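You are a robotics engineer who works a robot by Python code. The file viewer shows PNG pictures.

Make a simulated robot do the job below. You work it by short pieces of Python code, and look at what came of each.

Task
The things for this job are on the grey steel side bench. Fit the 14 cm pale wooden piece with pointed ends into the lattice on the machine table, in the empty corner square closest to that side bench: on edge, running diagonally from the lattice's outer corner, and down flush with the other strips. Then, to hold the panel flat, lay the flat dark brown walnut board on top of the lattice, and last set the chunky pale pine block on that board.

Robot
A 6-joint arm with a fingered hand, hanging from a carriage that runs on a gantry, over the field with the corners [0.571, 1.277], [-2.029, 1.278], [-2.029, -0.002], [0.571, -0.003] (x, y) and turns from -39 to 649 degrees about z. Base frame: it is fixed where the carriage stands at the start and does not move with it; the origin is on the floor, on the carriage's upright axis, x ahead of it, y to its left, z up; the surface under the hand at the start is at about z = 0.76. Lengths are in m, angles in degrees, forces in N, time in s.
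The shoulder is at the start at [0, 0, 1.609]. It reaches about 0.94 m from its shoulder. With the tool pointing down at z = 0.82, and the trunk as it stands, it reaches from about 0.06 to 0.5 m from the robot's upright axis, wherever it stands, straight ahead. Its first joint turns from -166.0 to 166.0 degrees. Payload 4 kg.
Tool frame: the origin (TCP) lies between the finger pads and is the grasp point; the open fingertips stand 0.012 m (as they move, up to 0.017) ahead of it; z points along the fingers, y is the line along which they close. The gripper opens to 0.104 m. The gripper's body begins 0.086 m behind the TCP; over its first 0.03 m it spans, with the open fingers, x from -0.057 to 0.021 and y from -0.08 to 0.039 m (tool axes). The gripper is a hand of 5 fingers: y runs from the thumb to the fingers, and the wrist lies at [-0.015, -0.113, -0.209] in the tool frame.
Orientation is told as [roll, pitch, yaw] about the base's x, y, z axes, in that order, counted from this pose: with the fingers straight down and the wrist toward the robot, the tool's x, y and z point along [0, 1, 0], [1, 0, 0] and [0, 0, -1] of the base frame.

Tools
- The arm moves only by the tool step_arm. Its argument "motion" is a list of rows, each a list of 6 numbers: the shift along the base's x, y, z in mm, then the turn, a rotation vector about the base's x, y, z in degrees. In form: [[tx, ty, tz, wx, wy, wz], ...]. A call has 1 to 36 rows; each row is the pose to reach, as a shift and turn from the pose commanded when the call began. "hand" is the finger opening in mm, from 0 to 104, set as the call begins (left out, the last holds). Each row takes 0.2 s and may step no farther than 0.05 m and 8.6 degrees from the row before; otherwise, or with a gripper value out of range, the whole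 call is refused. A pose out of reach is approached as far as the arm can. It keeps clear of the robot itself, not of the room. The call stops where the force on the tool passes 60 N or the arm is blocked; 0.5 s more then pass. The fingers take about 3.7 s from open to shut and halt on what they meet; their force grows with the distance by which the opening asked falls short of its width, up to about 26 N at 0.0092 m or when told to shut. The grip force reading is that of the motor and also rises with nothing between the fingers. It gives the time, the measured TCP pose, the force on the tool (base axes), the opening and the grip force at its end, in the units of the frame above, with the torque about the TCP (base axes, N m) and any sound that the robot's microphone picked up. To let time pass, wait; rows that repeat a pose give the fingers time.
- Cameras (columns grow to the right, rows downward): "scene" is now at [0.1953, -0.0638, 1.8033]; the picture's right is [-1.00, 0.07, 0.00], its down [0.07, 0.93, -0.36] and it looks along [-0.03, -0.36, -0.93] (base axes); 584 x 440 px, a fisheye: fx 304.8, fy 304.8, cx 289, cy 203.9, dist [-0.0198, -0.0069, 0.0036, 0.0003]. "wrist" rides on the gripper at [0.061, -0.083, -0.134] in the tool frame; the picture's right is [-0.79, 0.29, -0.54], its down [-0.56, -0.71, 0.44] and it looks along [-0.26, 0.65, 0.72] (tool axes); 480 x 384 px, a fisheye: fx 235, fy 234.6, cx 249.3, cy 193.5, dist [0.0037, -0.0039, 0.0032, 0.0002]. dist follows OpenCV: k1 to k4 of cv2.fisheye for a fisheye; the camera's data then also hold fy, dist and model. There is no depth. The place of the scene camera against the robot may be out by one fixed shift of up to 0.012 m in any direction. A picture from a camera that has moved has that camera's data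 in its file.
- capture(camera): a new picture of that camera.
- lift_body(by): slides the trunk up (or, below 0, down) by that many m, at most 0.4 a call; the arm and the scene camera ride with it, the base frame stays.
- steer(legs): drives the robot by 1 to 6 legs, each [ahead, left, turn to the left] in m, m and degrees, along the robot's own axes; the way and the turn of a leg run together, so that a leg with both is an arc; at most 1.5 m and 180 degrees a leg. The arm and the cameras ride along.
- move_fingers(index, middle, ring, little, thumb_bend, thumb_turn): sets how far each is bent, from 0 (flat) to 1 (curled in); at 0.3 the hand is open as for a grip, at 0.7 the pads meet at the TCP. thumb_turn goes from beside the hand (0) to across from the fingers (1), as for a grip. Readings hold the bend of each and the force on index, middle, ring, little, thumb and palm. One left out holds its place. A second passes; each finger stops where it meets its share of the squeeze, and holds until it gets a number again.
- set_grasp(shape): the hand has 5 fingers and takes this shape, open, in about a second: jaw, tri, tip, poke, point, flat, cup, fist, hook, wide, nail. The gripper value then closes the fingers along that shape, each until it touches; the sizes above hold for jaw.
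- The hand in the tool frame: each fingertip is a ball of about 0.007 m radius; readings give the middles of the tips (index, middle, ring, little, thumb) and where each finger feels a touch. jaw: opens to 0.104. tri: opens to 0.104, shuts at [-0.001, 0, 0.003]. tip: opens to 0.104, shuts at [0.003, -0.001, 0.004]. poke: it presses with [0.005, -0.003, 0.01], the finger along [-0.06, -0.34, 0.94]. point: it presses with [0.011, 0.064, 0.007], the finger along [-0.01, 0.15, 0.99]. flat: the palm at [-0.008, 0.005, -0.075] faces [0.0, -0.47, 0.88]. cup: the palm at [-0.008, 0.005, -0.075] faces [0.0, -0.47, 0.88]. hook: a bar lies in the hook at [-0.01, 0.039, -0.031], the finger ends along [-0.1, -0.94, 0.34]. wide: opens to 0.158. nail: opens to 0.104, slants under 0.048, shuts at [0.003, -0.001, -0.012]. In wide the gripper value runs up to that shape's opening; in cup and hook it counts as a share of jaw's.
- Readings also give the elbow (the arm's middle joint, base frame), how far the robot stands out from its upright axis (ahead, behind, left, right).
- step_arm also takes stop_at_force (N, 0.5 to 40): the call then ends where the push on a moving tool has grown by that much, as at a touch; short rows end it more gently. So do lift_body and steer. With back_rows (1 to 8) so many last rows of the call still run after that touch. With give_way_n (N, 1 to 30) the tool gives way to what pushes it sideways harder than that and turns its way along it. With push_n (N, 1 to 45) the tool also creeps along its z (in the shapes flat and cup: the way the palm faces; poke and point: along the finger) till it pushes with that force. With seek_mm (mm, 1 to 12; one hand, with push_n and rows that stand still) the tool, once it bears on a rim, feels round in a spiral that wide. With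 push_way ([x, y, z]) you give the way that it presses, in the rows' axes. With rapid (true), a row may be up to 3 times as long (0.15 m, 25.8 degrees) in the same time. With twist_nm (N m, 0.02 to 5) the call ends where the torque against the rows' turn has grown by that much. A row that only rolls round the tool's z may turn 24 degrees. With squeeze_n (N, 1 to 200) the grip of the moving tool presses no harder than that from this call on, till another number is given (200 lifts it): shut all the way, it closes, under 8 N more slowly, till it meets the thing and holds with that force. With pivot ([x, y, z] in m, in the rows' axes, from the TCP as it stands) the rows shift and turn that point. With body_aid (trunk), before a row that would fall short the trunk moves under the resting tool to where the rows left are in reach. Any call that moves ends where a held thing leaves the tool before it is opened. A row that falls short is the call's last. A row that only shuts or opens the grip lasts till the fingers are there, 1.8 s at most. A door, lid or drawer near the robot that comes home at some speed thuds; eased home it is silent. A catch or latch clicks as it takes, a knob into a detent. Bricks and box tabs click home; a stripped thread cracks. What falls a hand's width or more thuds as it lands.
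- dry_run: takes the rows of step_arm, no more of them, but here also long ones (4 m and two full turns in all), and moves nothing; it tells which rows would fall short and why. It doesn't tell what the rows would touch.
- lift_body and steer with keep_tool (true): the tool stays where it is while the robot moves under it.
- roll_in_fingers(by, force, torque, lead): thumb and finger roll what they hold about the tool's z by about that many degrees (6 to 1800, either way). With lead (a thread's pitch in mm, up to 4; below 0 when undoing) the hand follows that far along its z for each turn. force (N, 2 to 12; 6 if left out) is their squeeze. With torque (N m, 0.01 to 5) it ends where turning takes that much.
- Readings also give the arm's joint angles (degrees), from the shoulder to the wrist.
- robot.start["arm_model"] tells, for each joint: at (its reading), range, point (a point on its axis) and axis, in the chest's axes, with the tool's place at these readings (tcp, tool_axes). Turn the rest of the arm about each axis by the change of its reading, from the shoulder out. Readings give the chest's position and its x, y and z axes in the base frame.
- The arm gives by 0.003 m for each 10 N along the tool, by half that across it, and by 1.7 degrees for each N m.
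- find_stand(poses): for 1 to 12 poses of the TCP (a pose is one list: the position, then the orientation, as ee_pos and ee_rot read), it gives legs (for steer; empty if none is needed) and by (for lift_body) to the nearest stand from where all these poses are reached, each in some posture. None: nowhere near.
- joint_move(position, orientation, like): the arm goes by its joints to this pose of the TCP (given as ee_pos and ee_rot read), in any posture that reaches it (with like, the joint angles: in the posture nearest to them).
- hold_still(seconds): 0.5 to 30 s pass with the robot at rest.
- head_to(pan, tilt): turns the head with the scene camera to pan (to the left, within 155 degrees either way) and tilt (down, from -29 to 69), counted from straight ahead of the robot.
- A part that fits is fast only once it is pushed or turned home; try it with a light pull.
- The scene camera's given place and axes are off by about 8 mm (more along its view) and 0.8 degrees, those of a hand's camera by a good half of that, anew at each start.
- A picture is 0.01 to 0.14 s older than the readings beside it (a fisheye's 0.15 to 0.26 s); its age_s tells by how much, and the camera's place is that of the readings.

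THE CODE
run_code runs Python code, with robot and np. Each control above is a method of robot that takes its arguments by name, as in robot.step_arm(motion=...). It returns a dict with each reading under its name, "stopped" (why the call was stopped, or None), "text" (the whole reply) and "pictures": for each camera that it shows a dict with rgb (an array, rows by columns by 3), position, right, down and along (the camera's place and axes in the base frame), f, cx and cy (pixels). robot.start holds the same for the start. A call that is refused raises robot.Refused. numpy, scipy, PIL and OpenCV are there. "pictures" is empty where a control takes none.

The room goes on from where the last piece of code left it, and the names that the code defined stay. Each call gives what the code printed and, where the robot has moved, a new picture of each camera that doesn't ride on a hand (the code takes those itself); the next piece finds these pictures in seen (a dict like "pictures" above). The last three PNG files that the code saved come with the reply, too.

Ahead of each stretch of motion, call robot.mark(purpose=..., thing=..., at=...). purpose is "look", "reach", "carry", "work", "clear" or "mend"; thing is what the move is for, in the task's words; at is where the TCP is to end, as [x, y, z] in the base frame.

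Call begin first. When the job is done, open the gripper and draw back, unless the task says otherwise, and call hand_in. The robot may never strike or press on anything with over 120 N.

Request:
begin()

```text
The code runs in /workdir/runs/start0.
t: 0.0
ee_pos: [0.1076, -0.5426, 1.0983]
ee_rot: [-0.2, 0.0, -0.1]
force: [-0.3, 0.0, 0.8]
wrist_torque: [0.01, 0.03, 0.02]
width: 0.1035
grip_force: 0.1
shape: jaw
bend: [0.3, 0.3, 0.3, 0.3, 0.3, 0.98]
finger forces: [0.0, 0.0, 0.0, 0.0, 0.0, 0.0]
fingertips: [[0.011, 0.0589, 0.0033], [-0.0105, 0.0592, 0.0034], [-0.0308, 0.0591, 0.0004], [-0.0559, 0.0553, -0.0177], [-0.0006, -0.0589, 0.0016]]
joint angles: [98.5, 49.3, 0.0, 29.7, -83.7, -53.2, -18.5]
elbow: [-0.044, -0.3059, 1.3935]
trunk travel left (down, up): [-0.559, 0.039]
robot x, y, heading: [0.0014, -0.0012, -0.2]
stands out: [0.261, 0.128, 0.094, 0.607]
chest position: [0.0004, 0.0002, 1.6081]
chest axes: [[1.0, 0.0, 0.0], [0.0, 1.0, 0.0], [0.0, 0.0, 1.0]]
head pan, tilt: [-94.2, 68.8]
at 0 s; pictures: scene
```

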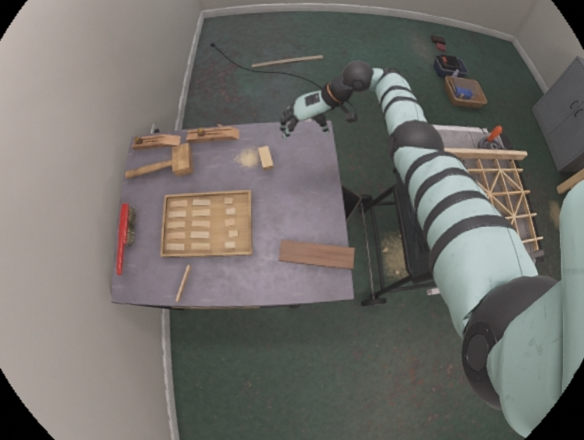

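```python
import json, os
from PIL import Image
import cv2
s=robot.start
for k,v in s.items():
    if k!='pictures': print(k, v if k!='text' else '')
p=s['pictures']['scene']
print({k:v for k,v in p.items() if k!='rgb'})
Image.fromarray(p['rgb']).resize((584*3,440*3),Image.BICUBIC).save('s0.png')
print([m for m in dir(robot) if not m.startswith('_')])
r=robot.capture(camera='wrist')
w=r['pictures']['wrist']
print({k:v for k,v in w.items() if k!='rgb'})
Image.fromarray(w['rgb']).resize((480*3,384*3),Image.BICUBIC).save('w0.png')
```

```text
stopped None
text 
t 0.0
ee_pos [0.1076, -0.5426, 1.0983]
ee_rot [-0.2, 0.0, -0.1]
force [-0.3, 0.0, 0.8]
wrist_torque [0.01, 0.03, 0.02]
width 0.1035
grip_force 0.1
shape jaw
bend [0.3, 0.3, 0.3, 0.3, 0.3, 0.98]
finger forces [0.0, 0.0, 0.0, 0.0, 0.0, 0.0]
fingertips [[0.011, 0.0589, 0.0033], [-0.0105, 0.0592, 0.0034], [-0.0308, 0.0591, 0.0004], [-0.0559, 0.0553, -0.0177], [-0.0006, -0.0589, 0.0016]]
joint angles [98.5, 49.3, 0.0, 29.7, -83.7, -53.2, -18.5]
elbow [-0.044, -0.3059, 1.3935]
trunk travel left (down, up) [-0.559, 0.039]
robot x, y, heading [0.0014, -0.0012, -0.2]
stands out [0.261, 0.128, 0.094, 0.607]
chest position [0.0004, 0.0002, 1.6081]
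chest axes [[1.0, 0.0, 0.0], [0.0, 1.0, 0.0], [0.0, 0.0, 1.0]]
head pan, tilt [-94.2, 68.8]
arm_model {'at': [98.55, 49.33, 0.0, 29.67, -83.65, -53.19, -18.47], 'range': [[-164.0, 164.0], [-66.0, 124.0], [0.0, 0.0], [2.0, 147.0], [-84.0, 84.0], [-115.0, 115.0], [-172.0, 172.0]], 'point': [[0.0, 0.0, 0.1028], [0.0, 0.0, 0.0], [-0.0127, -0.0846, -0.0735], [-0.046, -0.3061, -0.2165], [-0.0808, -0.5378, -0.3003], [-0.0053, -0.5577, -0.302], [0.0369, -0.5578, -0.3579]], 'axis': [[0.0, 0.0, -1.0], [-0.9889, 0.1486, 0.0], [0.0, 0.0, 0.0], [-0.9889, 0.1486, 0.0], [0.0284, 0.1888, -0.9816], [-0.2544, -0.9483, -0.1898], [0.6019, -0.0016, -0.7986]], 'slides': [False, False, False, False, False, False, False], 'tcp': [0.1083, -0.5431, -0.5112], 'tool_axes': [[0.0014, 1.0, -0.001], [1.0, -0.0014, 0.0001], [0.0001, -0.001, -1.0]]}
{'position': array([ 0.1953, -0.0638,  1.8033]), 'right': array([-0.9973,  0.0738,  0.    ]), 'down': array([ 0.0688,  0.9295, -0.3624]), 'along': array([-0.0267, -0.3614, -0.932 ]), 'f': 304.8, 'cx': 289.0, 'cy': 203.9, 'fy': 304.8, 'dist': array([-0.0198, -0.0069,  0.0036,  0.0003]), 'model': 'fisheye', 'age_s': 0.246}
['Refused', 'start']
{'position': array([ 0.0236, -0.4809,  1.2323]), 'right': array([ 0.2885, -0.7883,  0.5434]), 'down': array([-0.7061, -0.5585, -0.4353]), 'along': array([ 0.6466, -0.2581, -0.7178]), 'f': 235.0, 'cx': 249.3, 'cy': 193.5, 'fy': 234.6, 'dist': array([ 0.0037, -0.0039,  0.0032,  0.0002]), 'model': 'fisheye', 'age_s': 0.164}
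at 0 s; pictures: s0.png, w0.png
```

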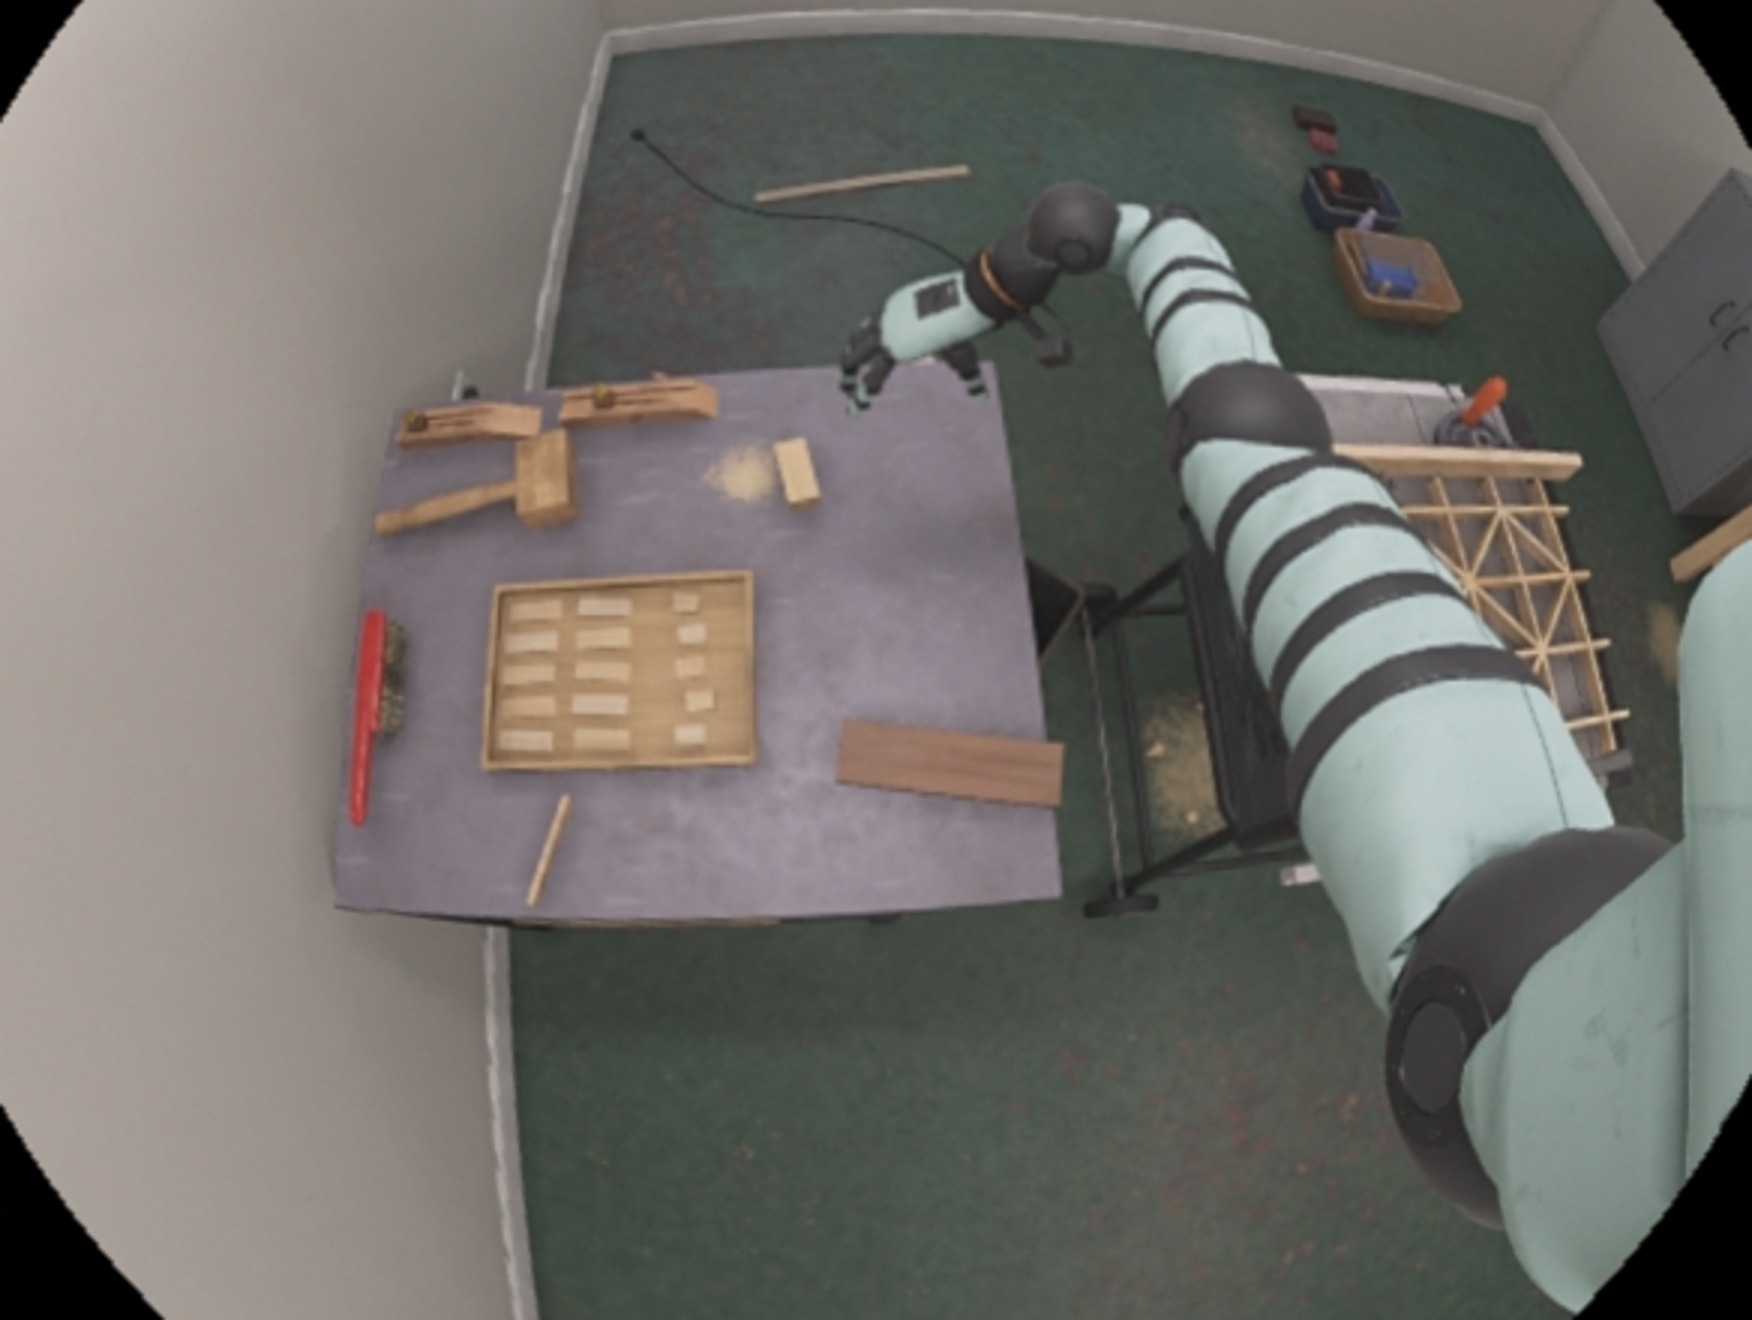

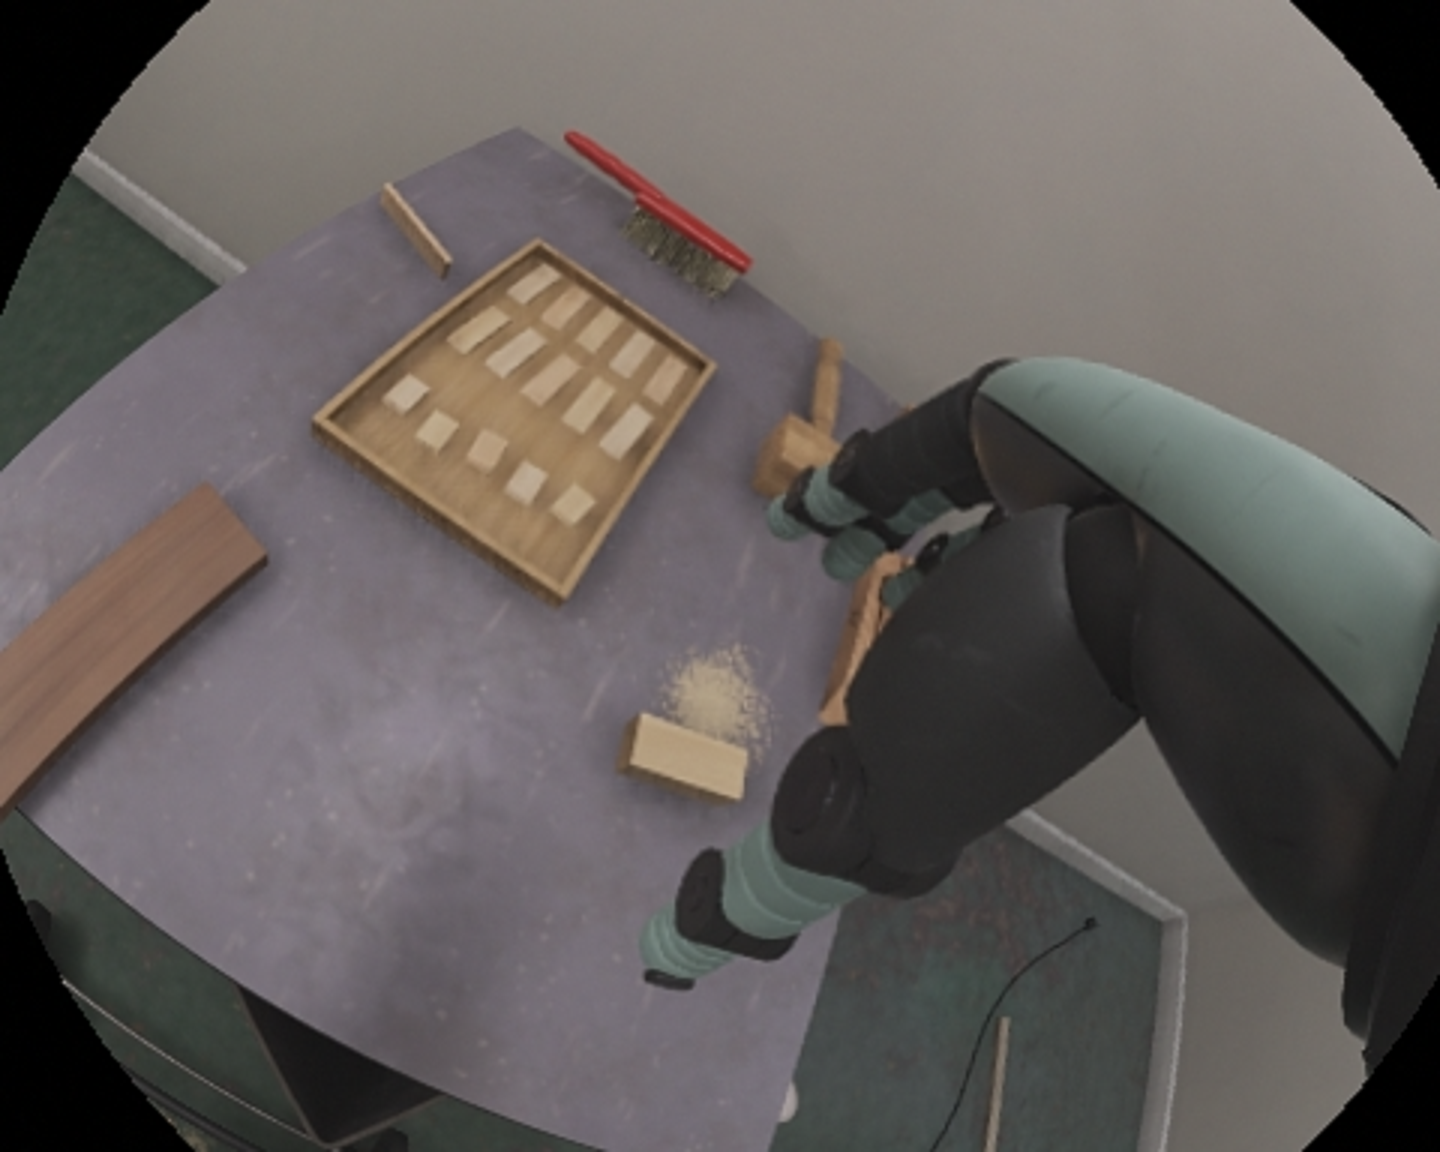

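```python
from scipy.spatial.transform import Rotation as Rot
from PIL import ImageDraw
def camR(p): return np.array([p['right'],p['down'],p['along']]).T
def ray(p,uv):
    uv=np.atleast_2d(np.array(uv,float))
    x=(uv[:,0]-p['cx'])/p['f']; y=(uv[:,1]-p['cy'])/p['fy']
    td=np.hypot(x,y); th=td.copy(); k=p['dist']
    for i in range(20):
        f=th*(1+k[0]*th**2+k[1]*th**4+k[2]*th**6+k[3]*th**8)-td
        df=1+3*k[0]*th**2+5*k[1]*th**4+7*k[2]*th**6+9*k[3]*th**8
        th-=f/df
    s=np.sin(th)/np.maximum(td,1e-9)
    d=np.stack([x*s,y*s,np.cos(th)],1)@camR(p).T
    return d/np.linalg.norm(d,axis=1,keepdims=True)
def proj(p,P):
    P=np.atleast_2d(np.array(P,float))
    c=(P-p['position'])@camR(p)
    r=np.hypot(c[:,0],c[:,1]); th=np.arctan2(r,c[:,2]); k=p['dist']
    td=th*(1+k[0]*th**2+k[1]*th**4+k[2]*th**6+k[3]*th**8)
    s=td/np.maximum(r,1e-12)
    return np.stack([p['cx']+p['f']*c[:,0]*s,p['cy']+p['fy']*c[:,1]*s],1)
def onz(p,uv,z):
    d=ray(p,uv); t=(z-p['position'][2])/d[:,2]
    return p['position']+d*t[:,None]
def tri(obs):
    A=np.zeros((3,3));b=np.zeros(3)
    for p,uv in obs:
        d=ray(p,uv)[0];M=np.eye(3)-np.outer(d,d);A+=M;b+=M@p['position']
    X=np.linalg.solve(A,b)
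    return X,[np.round(proj(p,X)[0]-uv,1) for p,uv in obs]
def crop(p,box,sc,name,pts=None,grid=True):
    x0,y0,x1,y1=box
    im=Image.fromarray(np.clip(p['rgb'],0,255).astype(np.uint8)).crop(box).resize(((x1-x0)*sc,(y1-y0)*sc),Image.BICUBIC)
    d=ImageDraw.Draw(im)
    if grid:
        st=10 if sc>=6 else 20
        for x in range((x0//st+1)*st,x1,st):
            X=(x-x0+.5)*sc; d.line([(X,0),(X,8)],fill='yellow'); d.text((X+2,8),str(x),fill='yellow')
        for y in range((y0//st+1)*st,y1,st):
            Y=(y-y0+.5)*sc; d.line([(0,Y),(8,Y)],fill='yellow'); d.text((10,Y-4),str(y),fill='yellow')
    if pts is not None:
        for u,v in pts:
            X=(u-x0+.5)*sc;Y=(v-y0+.5)*sc; d.ellipse([X-2,Y-2,X+2,Y+2],fill='red')
    if name: im.save(name)
    return im
def ortho(p,xr,yr,z,res,name=None,step=0.05,pts=None):
    # x to the right, y up
    xs=np.arange(xr[0],xr[1],res); ys=np.arange(yr[1],yr[0],-res)
    X,Y=np.meshgrid(xs,ys); P=np.stack([X.ravel(),Y.ravel(),np.full(X.size,z)],1)
    uv=proj(p,P).astype(np.float32)
    im=cv2.remap(np.clip(p['rgb'],0,255).astype(np.uint8),uv[:,0].reshape(X.shape),uv[:,1].reshape(X.shape),cv2.INTER_CUBIC)
    I=Image.fromarray(im); d=ImageDraw.Draw(I)
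    for x in np.arange(np.ceil(xr[0]/step)*step,xr[1],step):
        u=(x-xr[0])/res; d.line([(u,0),(u,10)],fill='yellow'); d.text((u+2,10),'%.2f'%x,fill='yellow')
    for y in np.arange(np.ceil(yr[0]/step)*step,yr[1],step):
        v=(yr[1]-y)/res; d.line([(0,v),(10,v)],fill='yellow'); d.text((12,v-4),'%.2f'%y,fill='yellow')
    if pts is not None:
        for q in pts:
            u=(q[0]-xr[0])/res;v=(yr[1]-q[1])/res; d.ellipse([u-2,v-2,u+2,v+2],fill='red')
    if name: I.save(name)
    return I
def cap(c,n=1):
    ps=[robot.capture(camera=c)['pictures'][c] for i in range(n)]
    q=dict(ps[-1]); q['rgb']=np.mean([x['rgb'].astype(np.float32) for x in ps],0); return q
S0=cap('scene',4); W0=cap('wrist',4)
a=crop(S0,(160,255,210,310),12,None); b=crop(W0,(115,50,165,105),12,None)
def side(ims,name):
    I=Image.new('RGB',(sum(i.width for i in ims),max(i.height for i in ims))); x=0
    for i in ims: I.paste(i,(x,0)); x+=i.width
    I.save(name)
side([a,b],'a.png')
side([crop(S0,(240,130,290,180),12,None),crop(W0,(200,225,260,275),12,None)],'b.png')
side([crop(S0,(270,225,365,285),9,None),crop(W0,(0,150,100,285),6,None)],'c.png')
```

```text
at 0 s; pictures: a.png, b.png, c.png
```

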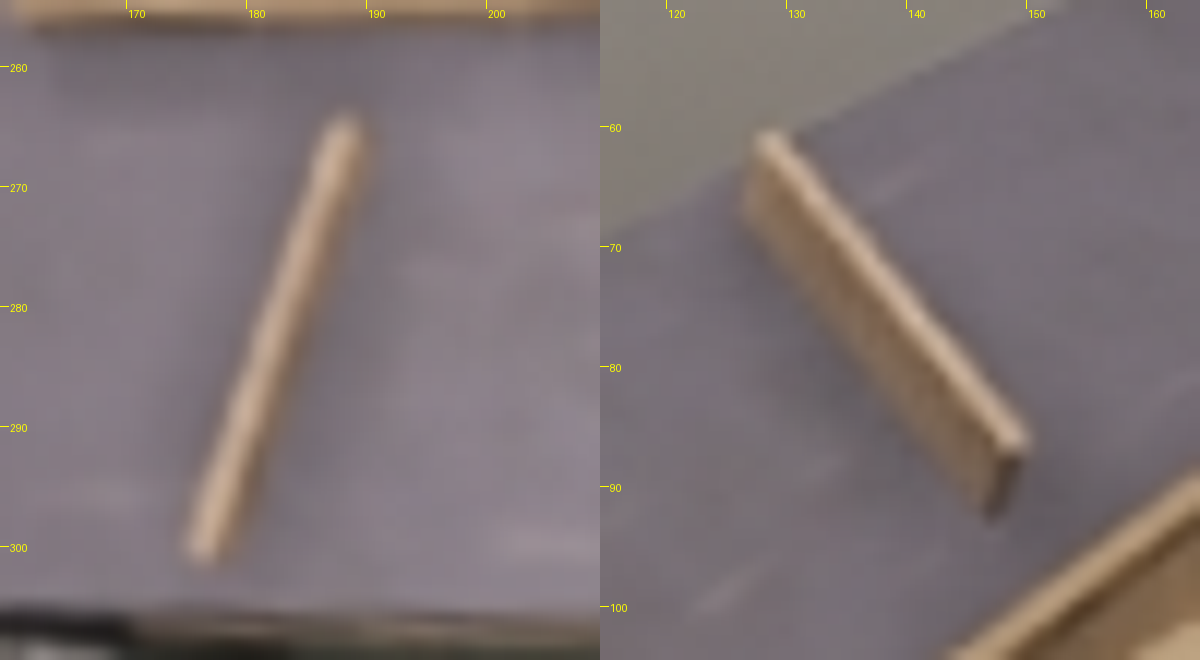

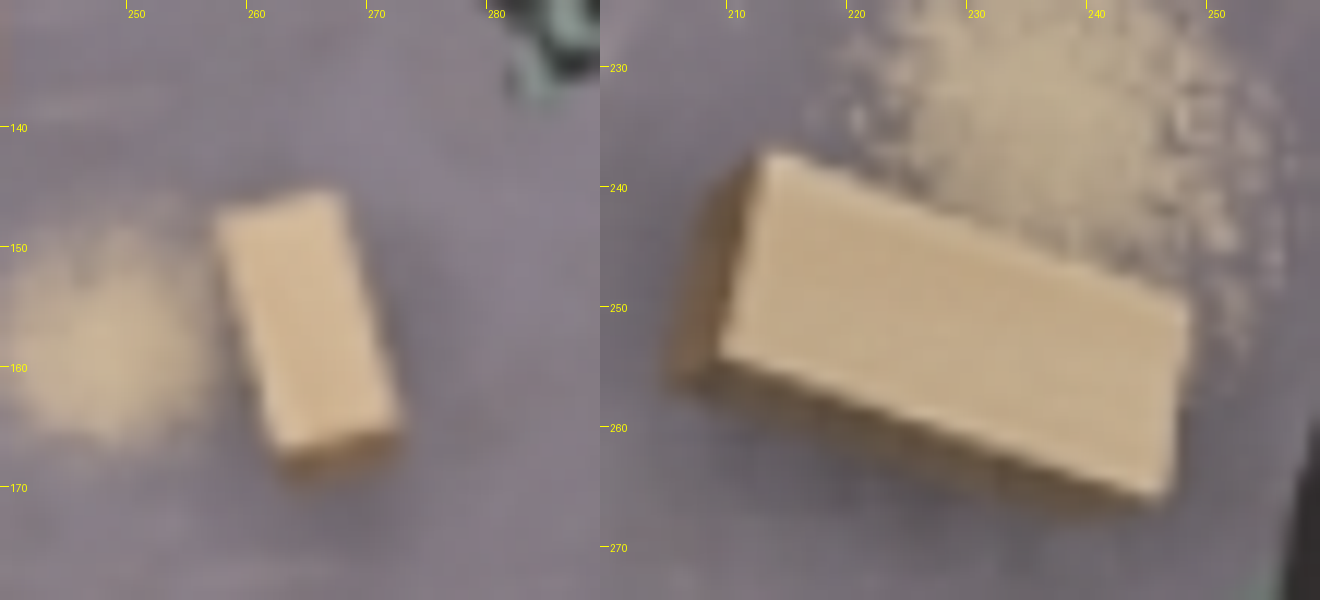

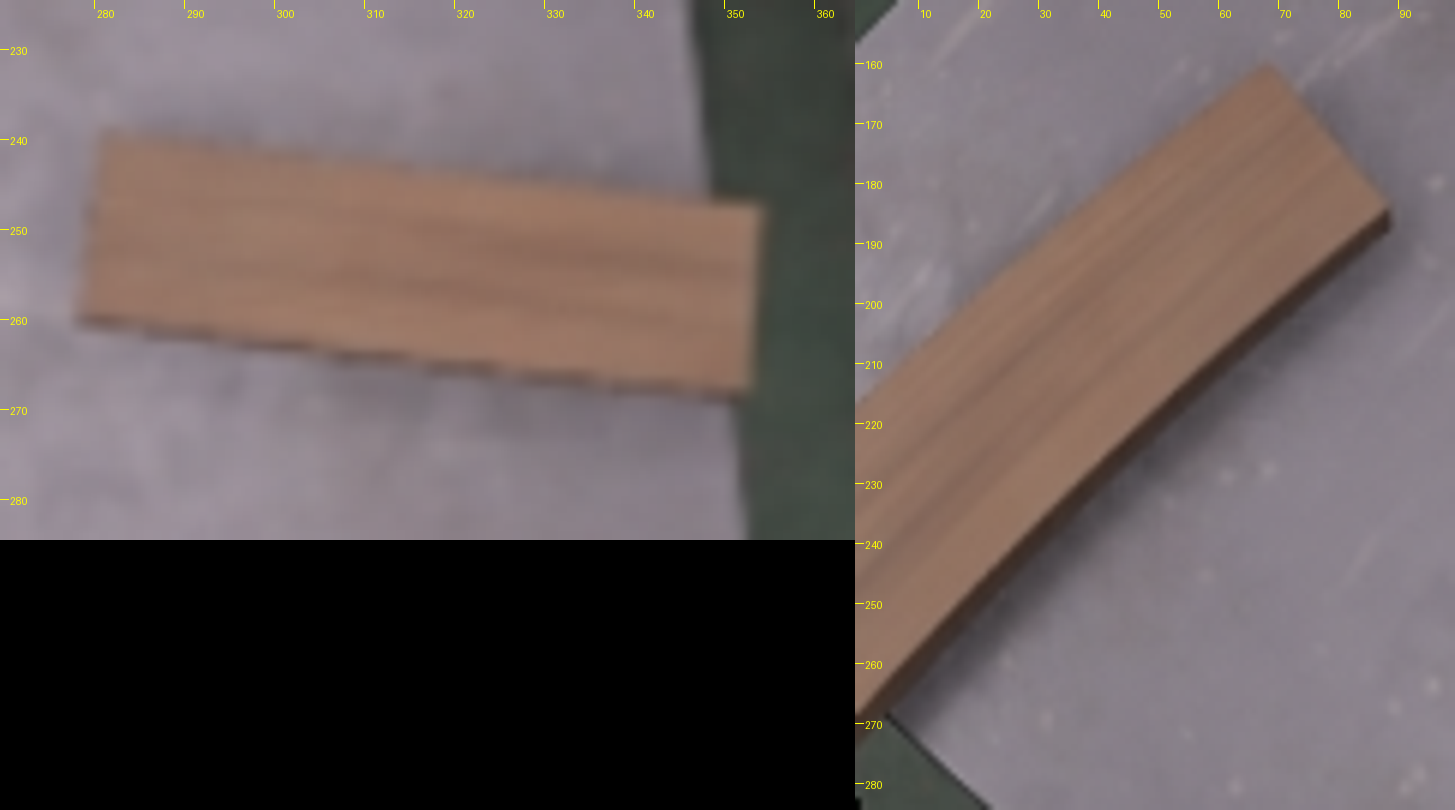

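```python
np.set_printoptions(precision=4,suppress=True)
pairs={'pc_far':((188.5,264),(149.5,87)),'pc_near':((176.1,301.5),(128.2,60.3)),
'bl1':((262.3,167.5),(213,236.7)),'bl2':((272.7,164.8),(209.3,254)),'bl3':((267.8,145.2),(246.7,266.2)),'bl4':((257.4,147.2),(248.7,249.6)),
'bd1':((278.3,259.3),(68.3,159.6)),'bd2':((280.8,238.8),(88.6,184)),
}
for k,(a,b) in pairs.items():
    print(k,*tri([(S0,a),(W0,b)]))
print(onz(S0,[(278.3,259.3),(280.8,238.8),(354.3,247.2),(352.8,267.8)],0.772))
ortho(S0,(-1.0,0.95),(-1.0,0.1),0.77,0.00125,'a.png',0.1)
```

```text
pc_far [ 0.5207 -0.2496  0.8087] [array([1.4, 1.5]), array([ 2.4, -0.4])]
pc_near [ 0.568  -0.121   0.8083] [array([1.3, 1.2]), array([ 2. , -0.3])]
bl1 [ 0.2532 -0.6     0.8034] [array([0.5, 0.9]), array([ 1.8, -0.1])]
bl2 [ 0.2139 -0.6078  0.8044] [array([0.5, 0.9]), array([ 1.8, -0.2])]
bl3 [ 0.2295 -0.6935  0.8093] [array([0.2, 0.7]), array([1.3, 0.1])]
bl4 [ 0.2694 -0.6869  0.8082] [array([0.3, 1. ]), array([1.9, 0.1])]
bd1 [ 0.212  -0.2552  0.7985] [array([1.5, 0.7]), array([ 2.4, -1. ])]
bd2 [ 0.1992 -0.3261  0.7959] [array([1.4, 0.8]), array([ 2.4, -1. ])]
[[ 0.2174 -0.2631  0.772 ]
 [ 0.204  -0.3354  0.772 ]
 [-0.0513 -0.2837  0.772 ]
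 [-0.0367 -0.2111  0.772 ]]
at 0 s; pictures: a.png
```

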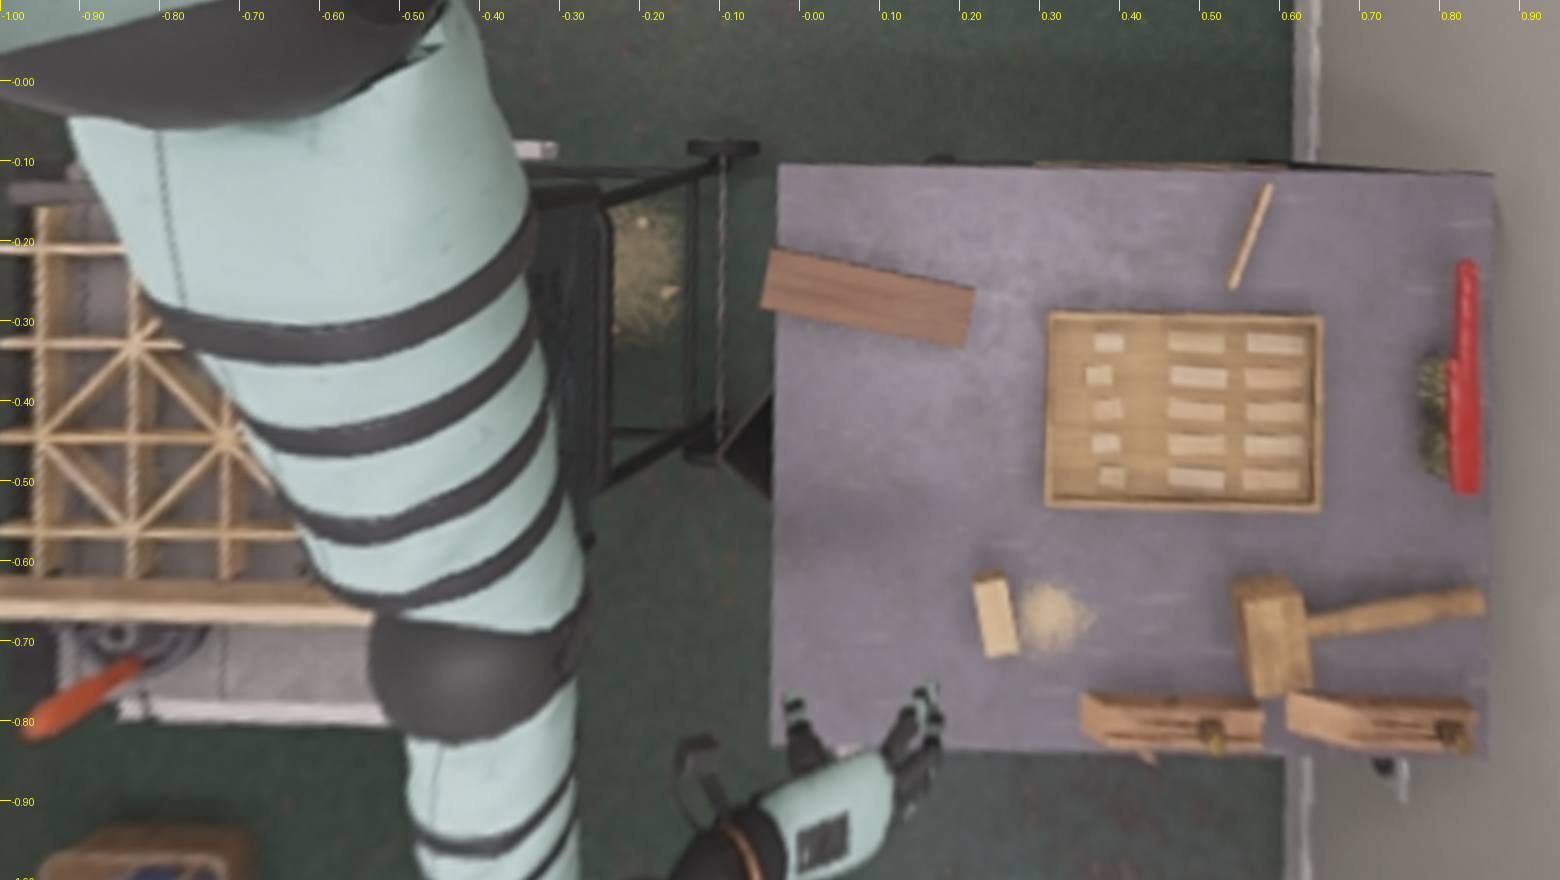

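```python
from scipy.optimize import least_squares
AM=robot.start['arm_model']
R0=np.array([[0,1,0],[1,0,0],[0,0,-1]],float).T
def rpy2R(r): return Rot.from_euler('xyz',r,degrees=True).as_matrix()@R0
def R2rpy(R): return Rot.from_matrix(R@R0.T).as_euler('xyz',degrees=True)
def fk(q,full=False):
    R=np.eye(3);t=np.zeros(3);pts=[]
    for i in range(7):
        a=np.array(AM['axis'][i],float);p=np.array(AM['point'][i],float)
        pts.append(R@p+t)
        if np.linalg.norm(a)<.5: continue
        Ri=Rot.from_rotvec(a/np.linalg.norm(a)*np.radians(q[i]-AM['at'][i])).as_matrix()
        t=R@(p-Ri@p)+t;R=R@Ri
    P=R@np.array(AM['tcp'])+t; RT=R@np.array(AM['tool_axes']).T
    return (P,RT,pts) if full else (P,RT)
idx=[0,1,3,4,5,6]
lo=np.array([AM['range'][i][0] for i in idx]);hi=np.array([AM['range'][i][1] for i in idx])
def ik(P,R,chest,q0,lim=True):
    def f(x):
        q=np.zeros(7);q[idx]=x;p,r=fk(q)
        return np.r_[(p+chest-P)*10,Rot.from_matrix(r@R.T).as_rotvec()]
    x0=np.array(q0)[idx]
    s=least_squares(f,np.clip(x0,lo+.01,hi-.01),bounds=(lo,hi)) if lim else least_squares(f,x0)
    q=np.zeros(7);q[idx]=s.x;return q,np.linalg.norm(s.fun)
q0=np.array(AM['at']);ch=np.array([0,0,1.608])
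for dz in (0,-0.1,-0.2):
    print(dz,*ik(np.array([.55,-.19,.785]),rpy2R([0,0,-20]),ch+[0,0,dz],[20,50,0,30,0,0,0]))
print(robot.find_stand(poses=[[.55,-.19,.785,0,0,-20],[.55,-.19,.95,0,0,-20]])['text'])
# path check
q=q0
for s_ in np.linspace(0,1,9):
    P=np.array([.1076,-.5426,1.098])*(1-s_)+s_*np.array([.55,-.19,.95]); q,e=ik(P,rpy2R([0,0,-20*s_]),ch,q); print(np.round(q,1),round(e,4))
print()
for yaw in (-135,-45,45,135):
  for cx in (-0.2,-0.5,-0.8):
    best=None
    for g in ([90,60,0,50,0,0,0],[90,60,0,50,-60,-50,0],[90,60,0,50,60,50,0],[90,60,0,50,0,-50,120],[90,60,0,50,0,-50,-120]):
        q,e=ik(np.array([-.48,-.45,.87]),rpy2R([0,0,yaw]),np.array([cx,0,1.55]),g)
        if best is None or e<best[1]-1e-4: best=(q,e)
    print(yaw,cx,np.round(best[0],1),round(best[1],4))
```

```text
0 [19.5114 30.244   0.     12.3228  1.9343 -1.0193  0.1719] 0.6634411937110246
-0.1 [ 20.7506  28.2232   0.      30.5103  -0.4857 -21.7238  -0.4155] 5.517606765128011e-10
-0.2 [ 20.7864  17.5194   0.      67.3126  -0.7006 -47.821   -0.1048] 1.521417140475878e-14
legs: []
by: -0.3
[ 98.6  49.5   0.   29.5 -84.  -53.3 -18.2] 0.0015
[ 93.   43.9   0.   35.8 -84.  -52.8  -9.7] 0.1238
[ 86.6  27.    0.   66.7 -84.  -53.4   4.2] 0.0332
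[ 78.8  20.7   0.   73.6 -76.9 -54.2   6.9] 0.0
[ 68.9  14.6   0.   78.8 -63.  -54.7   5.1] 0.0
[ 56.9  10.9   0.   80.4 -45.6 -53.9   1.4] 0.0
[ 43.9  10.2   0.   77.8 -27.7 -51.2  -1.5] 0.0
[ 31.5  13.    0.   70.7 -12.3 -46.9  -2.2] 0.0
[ 20.8  19.4   0.   58.2  -0.6 -40.5  -0.2] 0.0

-135 -0.2 [117.9  11.3   0.   65.5  13.5 -40.3   5. ] 0.0
-135 -0.5 [ 66.    8.1   0.   68.5  54.9 -46.6  18.4] 0.0
-135 -0.8 [ 38.1  44.1   0.    7.1  45.1 -39.   62.7] 0.1315
-45 -0.2 [139.1  44.1   0.    7.4 -44.6 -37.7 -60.6] 0.1259
-45 -0.5 [109.6  10.4   0.   65.7 -50.8 -45.4 -18.1] 0.0
-45 -0.8 [ 61.1  16.5   0.   58.3 -12.2 -38.2  -5.3] 0.0
45 -0.2 [ 123.4   46.9    0.    10.5  -13.1  -73.1 -158. ] 0.3936
45 -0.5 [ 100.4   47.1    0.     2.   -46.2  -64.4 -105.8] 0.1654
45 -0.8 [ 67.8  46.1   0.    7.3 -39.8 -43.6 -80.4] 0.3259
135 -0.2 [105.8  45.9   0.    4.6  45.7 -48.9  81.9] 0.2071
135 -0.5 [ 72.6  46.7   0.    2.   45.9 -69.3 111.5] 0.1286
135 -0.8 [ 51.9  46.7   0.   11.9   6.1 -72.4 166.5] 0.4487
at 0 s; pictures: scene
```

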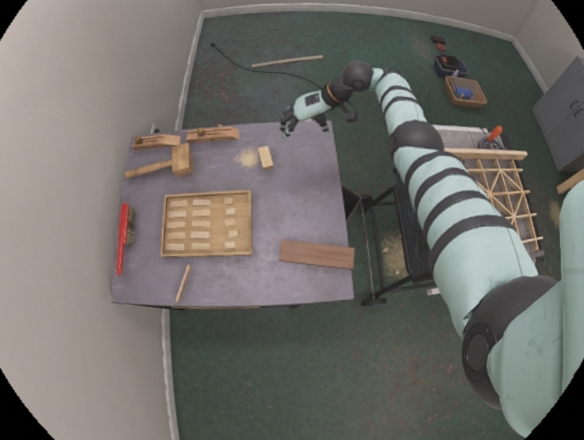

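```python
LAST={'r':robot.start}
def brief(r):
    LAST['r']=r
    for k in ('stopped','t','ee_pos','ee_rot','force','wrist_torque','width','grip_force','finger forces','joint angles','robot x, y, heading','chest position'):
        if k in r: print(k,r[k],end=' | ')
    known=set(robot.start.keys())
    for k in r:
        if k not in known: print(k,r[k],end=' | ')
    print()
    return r
def pose(r=None):
    r=r or LAST['r']; return np.array(r['ee_pos']),rpy2R(r['ee_rot'])
def path_rows(wps,vmax=0.04,wmax=7.0,nmin=2,smooth=0.0):
    # wps: list of (P,rpy); eased path through them from the present pose
    P0,Ra=pose()
    K=[np.zeros(6)]+[np.r_[np.array(P)-P0,np.degrees(Rot.from_matrix(rpy2R(r)@Ra.T).as_rotvec())] for P,r in wps]
    K=np.array(K); d=np.diff(K,axis=0)
    L=np.maximum(np.linalg.norm(d[:,:3],axis=1)/vmax,np.linalg.norm(d[:,3:],axis=1)/wmax)+1e-6
    c=np.r_[0,np.cumsum(L)]
    n=max(nmin,int(np.ceil(c[-1]+ (2 if c[-1]>2 else 1))))
    w=np.minimum(1,np.minimum(np.arange(1,n+1),np.arange(n,0,-1))/3.0); u=np.cumsum(w)/w.sum()*c[-1]
    rows=np.stack([np.interp(u,c,K[:,j]) for j in range(6)],1)
    for it in range(int(smooth)):
        e=np.vstack([np.zeros(6),rows]); rows[:-1]=0.25*e[:-2]+0.5*e[1:-1]+0.25*e[2:]
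    rows[:,:3]*=1000
    return np.round(rows,2).tolist()
def go(wps,vmax=0.04,wmax=7.0,nmin=2,smooth=0,**kw):
    return brief(robot.step_arm(motion=path_rows(wps,vmax,wmax,nmin,smooth),**kw))
wps=[([.24,-.42,1.075],[0,0,-14]),([.545,-.185,1.05],[0,0,-20])]
rows=path_rows(wps,smooth=2)
dr=robot.dry_run(motion=rows); print(dr['text'])
```

```text
would fall short: row 1, 2, 3, 4, 5, 6, 7, 8, 9, 10, 11, 12, 13, 14, 15, 16, 17 (row 1: joint 4 at its end (1 is at the shoulder); short by 0.015 m and 1.0 degrees; another posture of the arm reaches the last pose; with body_aid the robot looks for a place from which the rows are in reach)
fingertips at the last pose, as now bent (base frame): [[0.604, -0.195, 1.047], [0.598, -0.215, 1.046], [0.591, -0.235, 1.05], [0.579, -0.256, 1.067], [0.49, -0.165, 1.048]]
at 0 s; pictures: scene
```

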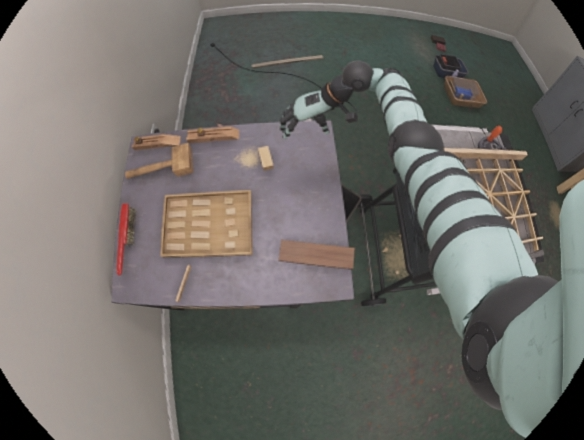

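```python
def jac(q):
    p,r=fk(q);J=[]
    for i in idx:
        q2=np.array(q,float);q2[i]+=0.01;p2,r2=fk(q2)
        J.append(np.r_[p2-p,Rot.from_matrix(r2@r.T).as_rotvec()]/np.radians(.01))
    return np.array(J).T
qg,e=ik(np.array([.545,-.185,1.05]),rpy2R([0,0,-20]),ch,[20,20,0,60,0,-40,0]);print(qg,e)
for s_ in np.linspace(0,1,11):
    q=q0*(1-s_)+qg*s_;p,r=fk(q);print(np.round(p+ch,3),np.round(R2rpy(r),1),round(np.linalg.det(jac(q)),4))
```

```text
[ 20.386   15.342    0.      81.9379  -0.4604 -60.2682   0.0959] 9.513419578844077e-14
[ 0.108 -0.543  1.097] [-0.1 -0.  -0.1] -0.0201
[ 0.174 -0.544  1.08 ] [-0.5  2.2 -1.8] -0.0219
[ 0.239 -0.534  1.067] [-1.3  3.9 -3.7] -0.0231
[ 0.301 -0.515  1.057] [-2.1  4.9 -5.8] -0.0239
[ 0.358 -0.486  1.049] [-3.   5.4 -7.8] -0.0242
[ 0.41  -0.449  1.044] [-3.6  5.3 -9.9] -0.0242
[ 0.454 -0.405  1.041] [ -3.9   4.7 -12. ] -0.024
[ 0.491 -0.355  1.041] [ -3.8   3.7 -14.1] -0.0235
[ 0.518 -0.3    1.042] [ -3.1   2.5 -16.1] -0.0229
[ 0.536 -0.243  1.045] [ -1.9   1.2 -18.1] -0.0221
[ 0.545 -0.185  1.05 ] [ -0.  -0. -20.] -0.021
at 0 s; pictures: none, as the robot has not moved
```

```python
robot.mark(purpose='reach',thing='14 cm pale wooden piece with pointed ends',at=[.545,-.185,1.05])
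r=brief(robot.joint_move(position=[.545,-.185,1.05],orientation=[0,0,-20],like=[float(x) for x in qg]))
RD={'0':robot.start,'1':r}
S1=cap('scene',4);W1=cap('wrist',4)
crop(W1,(0,0,480,384),3,'a.png')
crop(S1,(380,100,584,300),6,'b.png')
```

```text
stopped None | t 3.8 | ee_pos [0.5458, -0.1838, 1.0502] | ee_rot [0.1, 0.1, -20.0] | force [0.1, -0.9, 0.4] | wrist_torque [0.0, -0.02, 0.02] | width 0.1035 | grip_force 0.0 | finger forces [0.1, 0.0, 0.0, 0.0, 0.0, 0.0] | joint angles [20.3, 15.4, 0.0, 81.7, -0.4, -60.4, 0.0] | robot x, y, heading [0.0014, -0.0012, -0.2] | chest position [0.0004, 0.0002, 1.6081] |
at 4 s; pictures: scene, a.png, b.png
```

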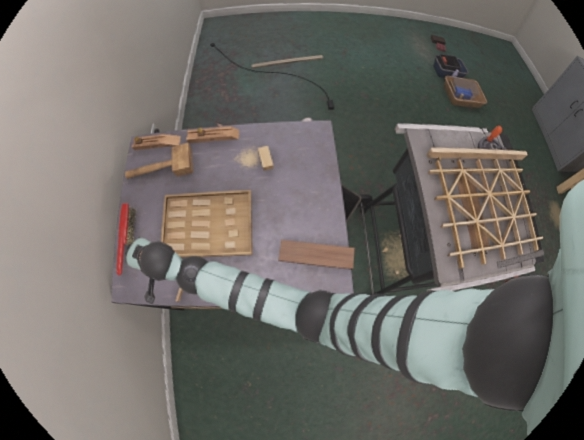

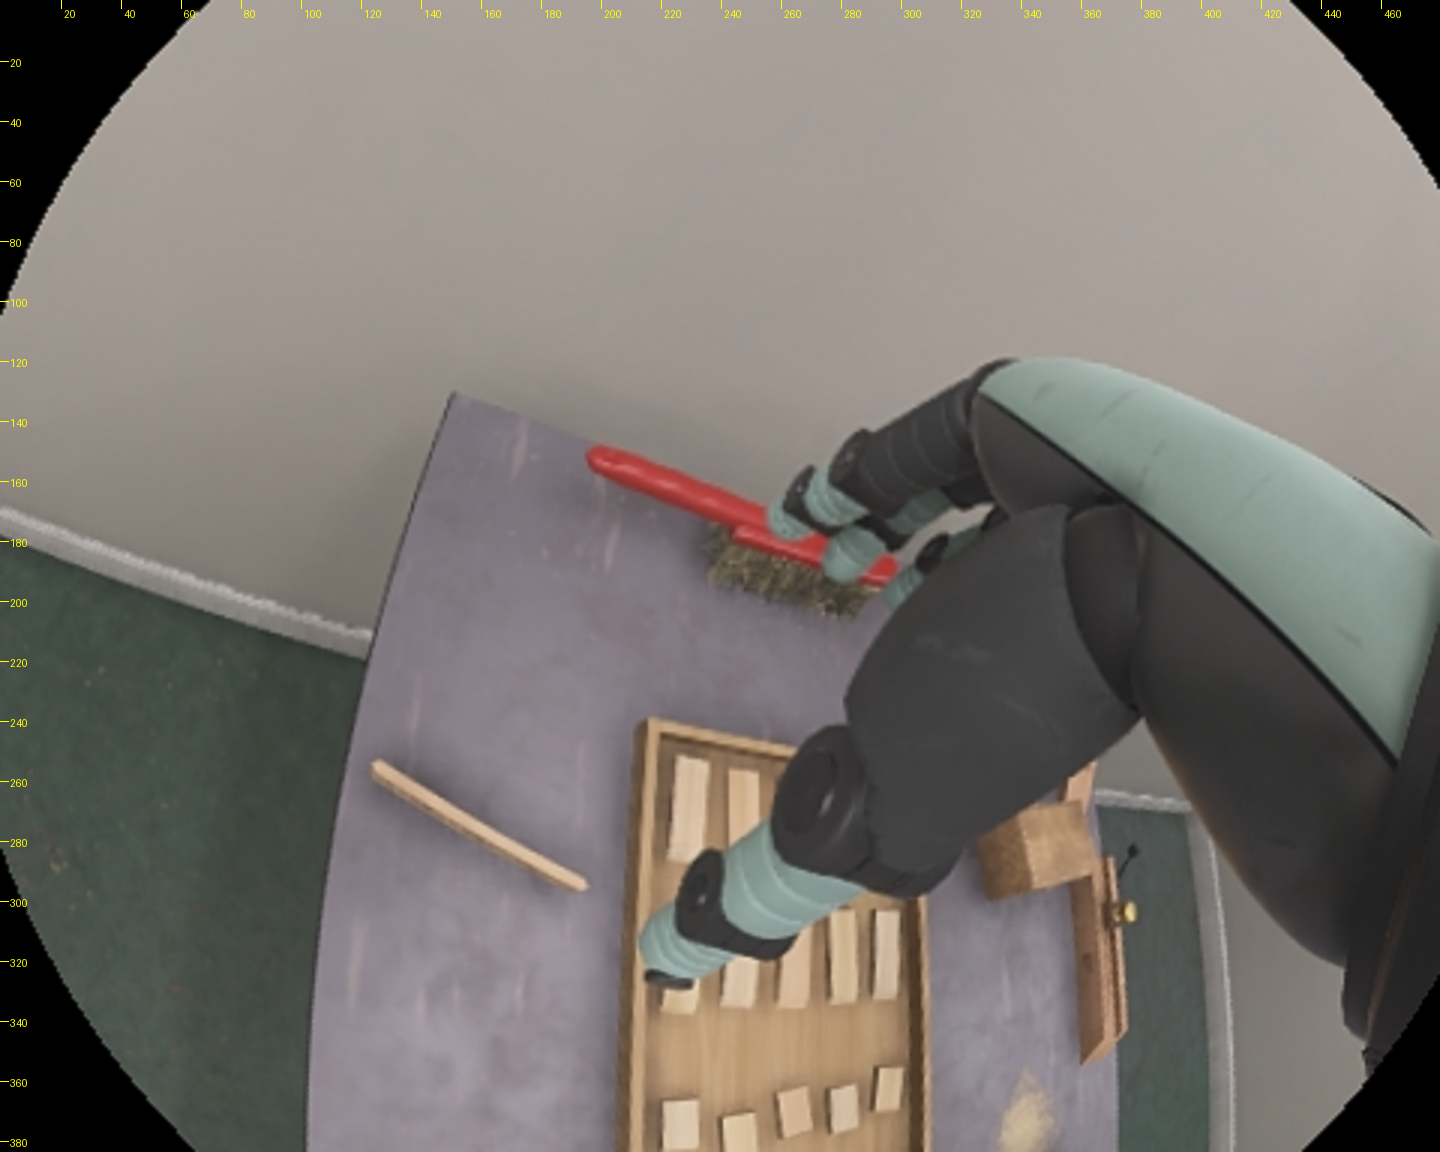

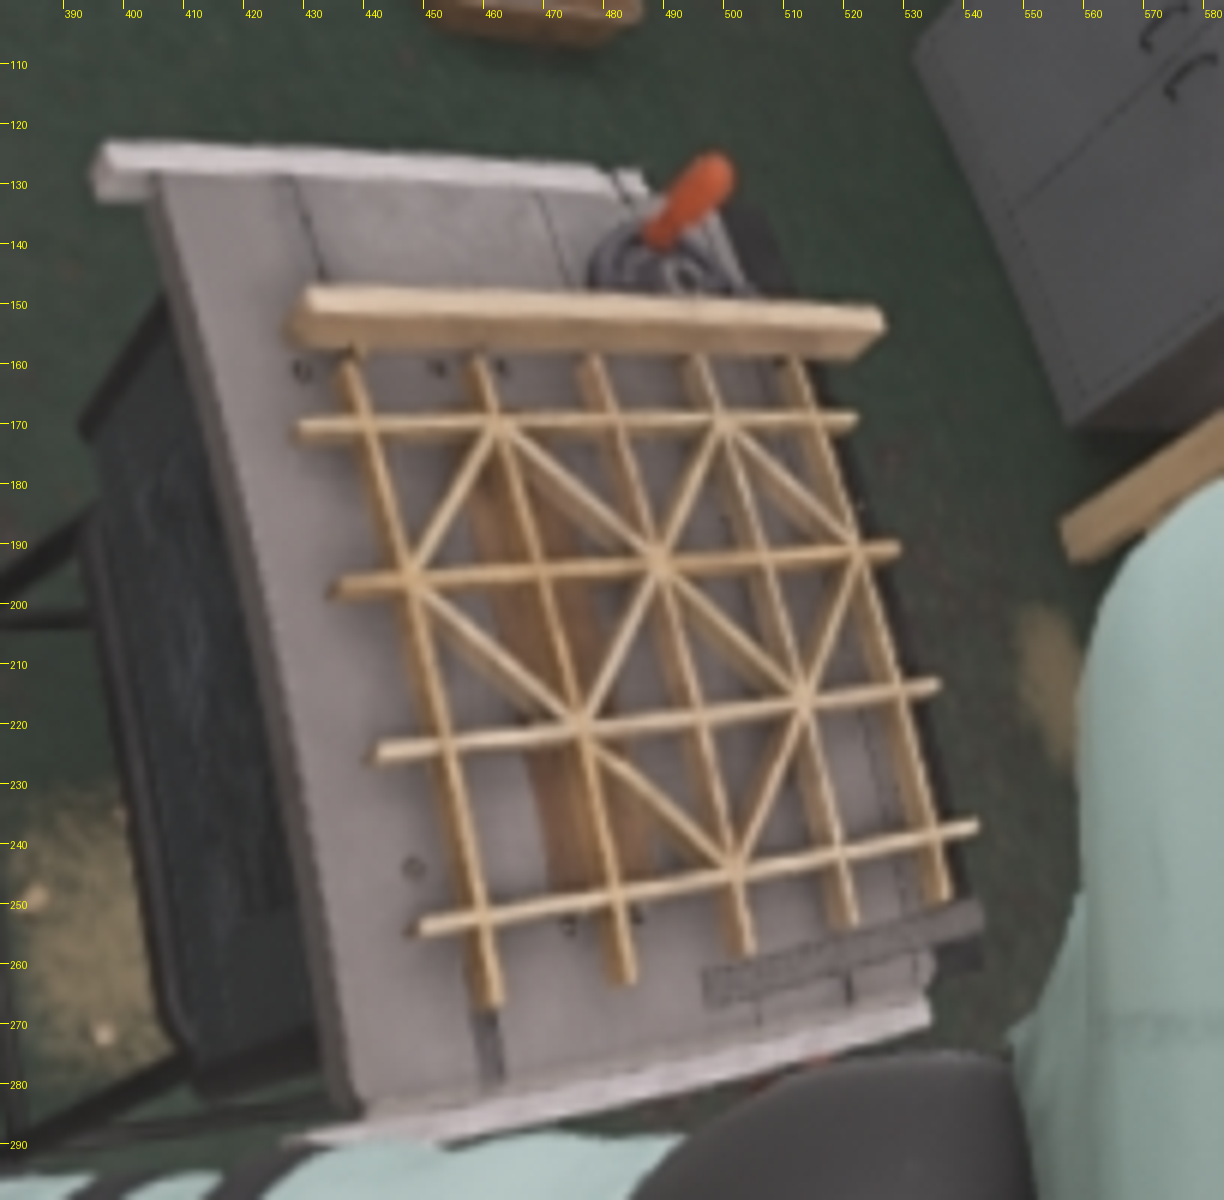

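```python
crop(W1,(110,235,210,310),12,'a.png')
ortho(S1,(-1.0,-0.1),(-0.8,0.0),0.87,0.001,'b.png',0.1)
side([ortho(p,(0.25,0.85),(-0.6,-0.05),0.785,0.0011,None,0.1) for p in (S0,W0,W1)],'c.png')
```

```text
at 4 s; pictures: a.png, b.png, c.png
```

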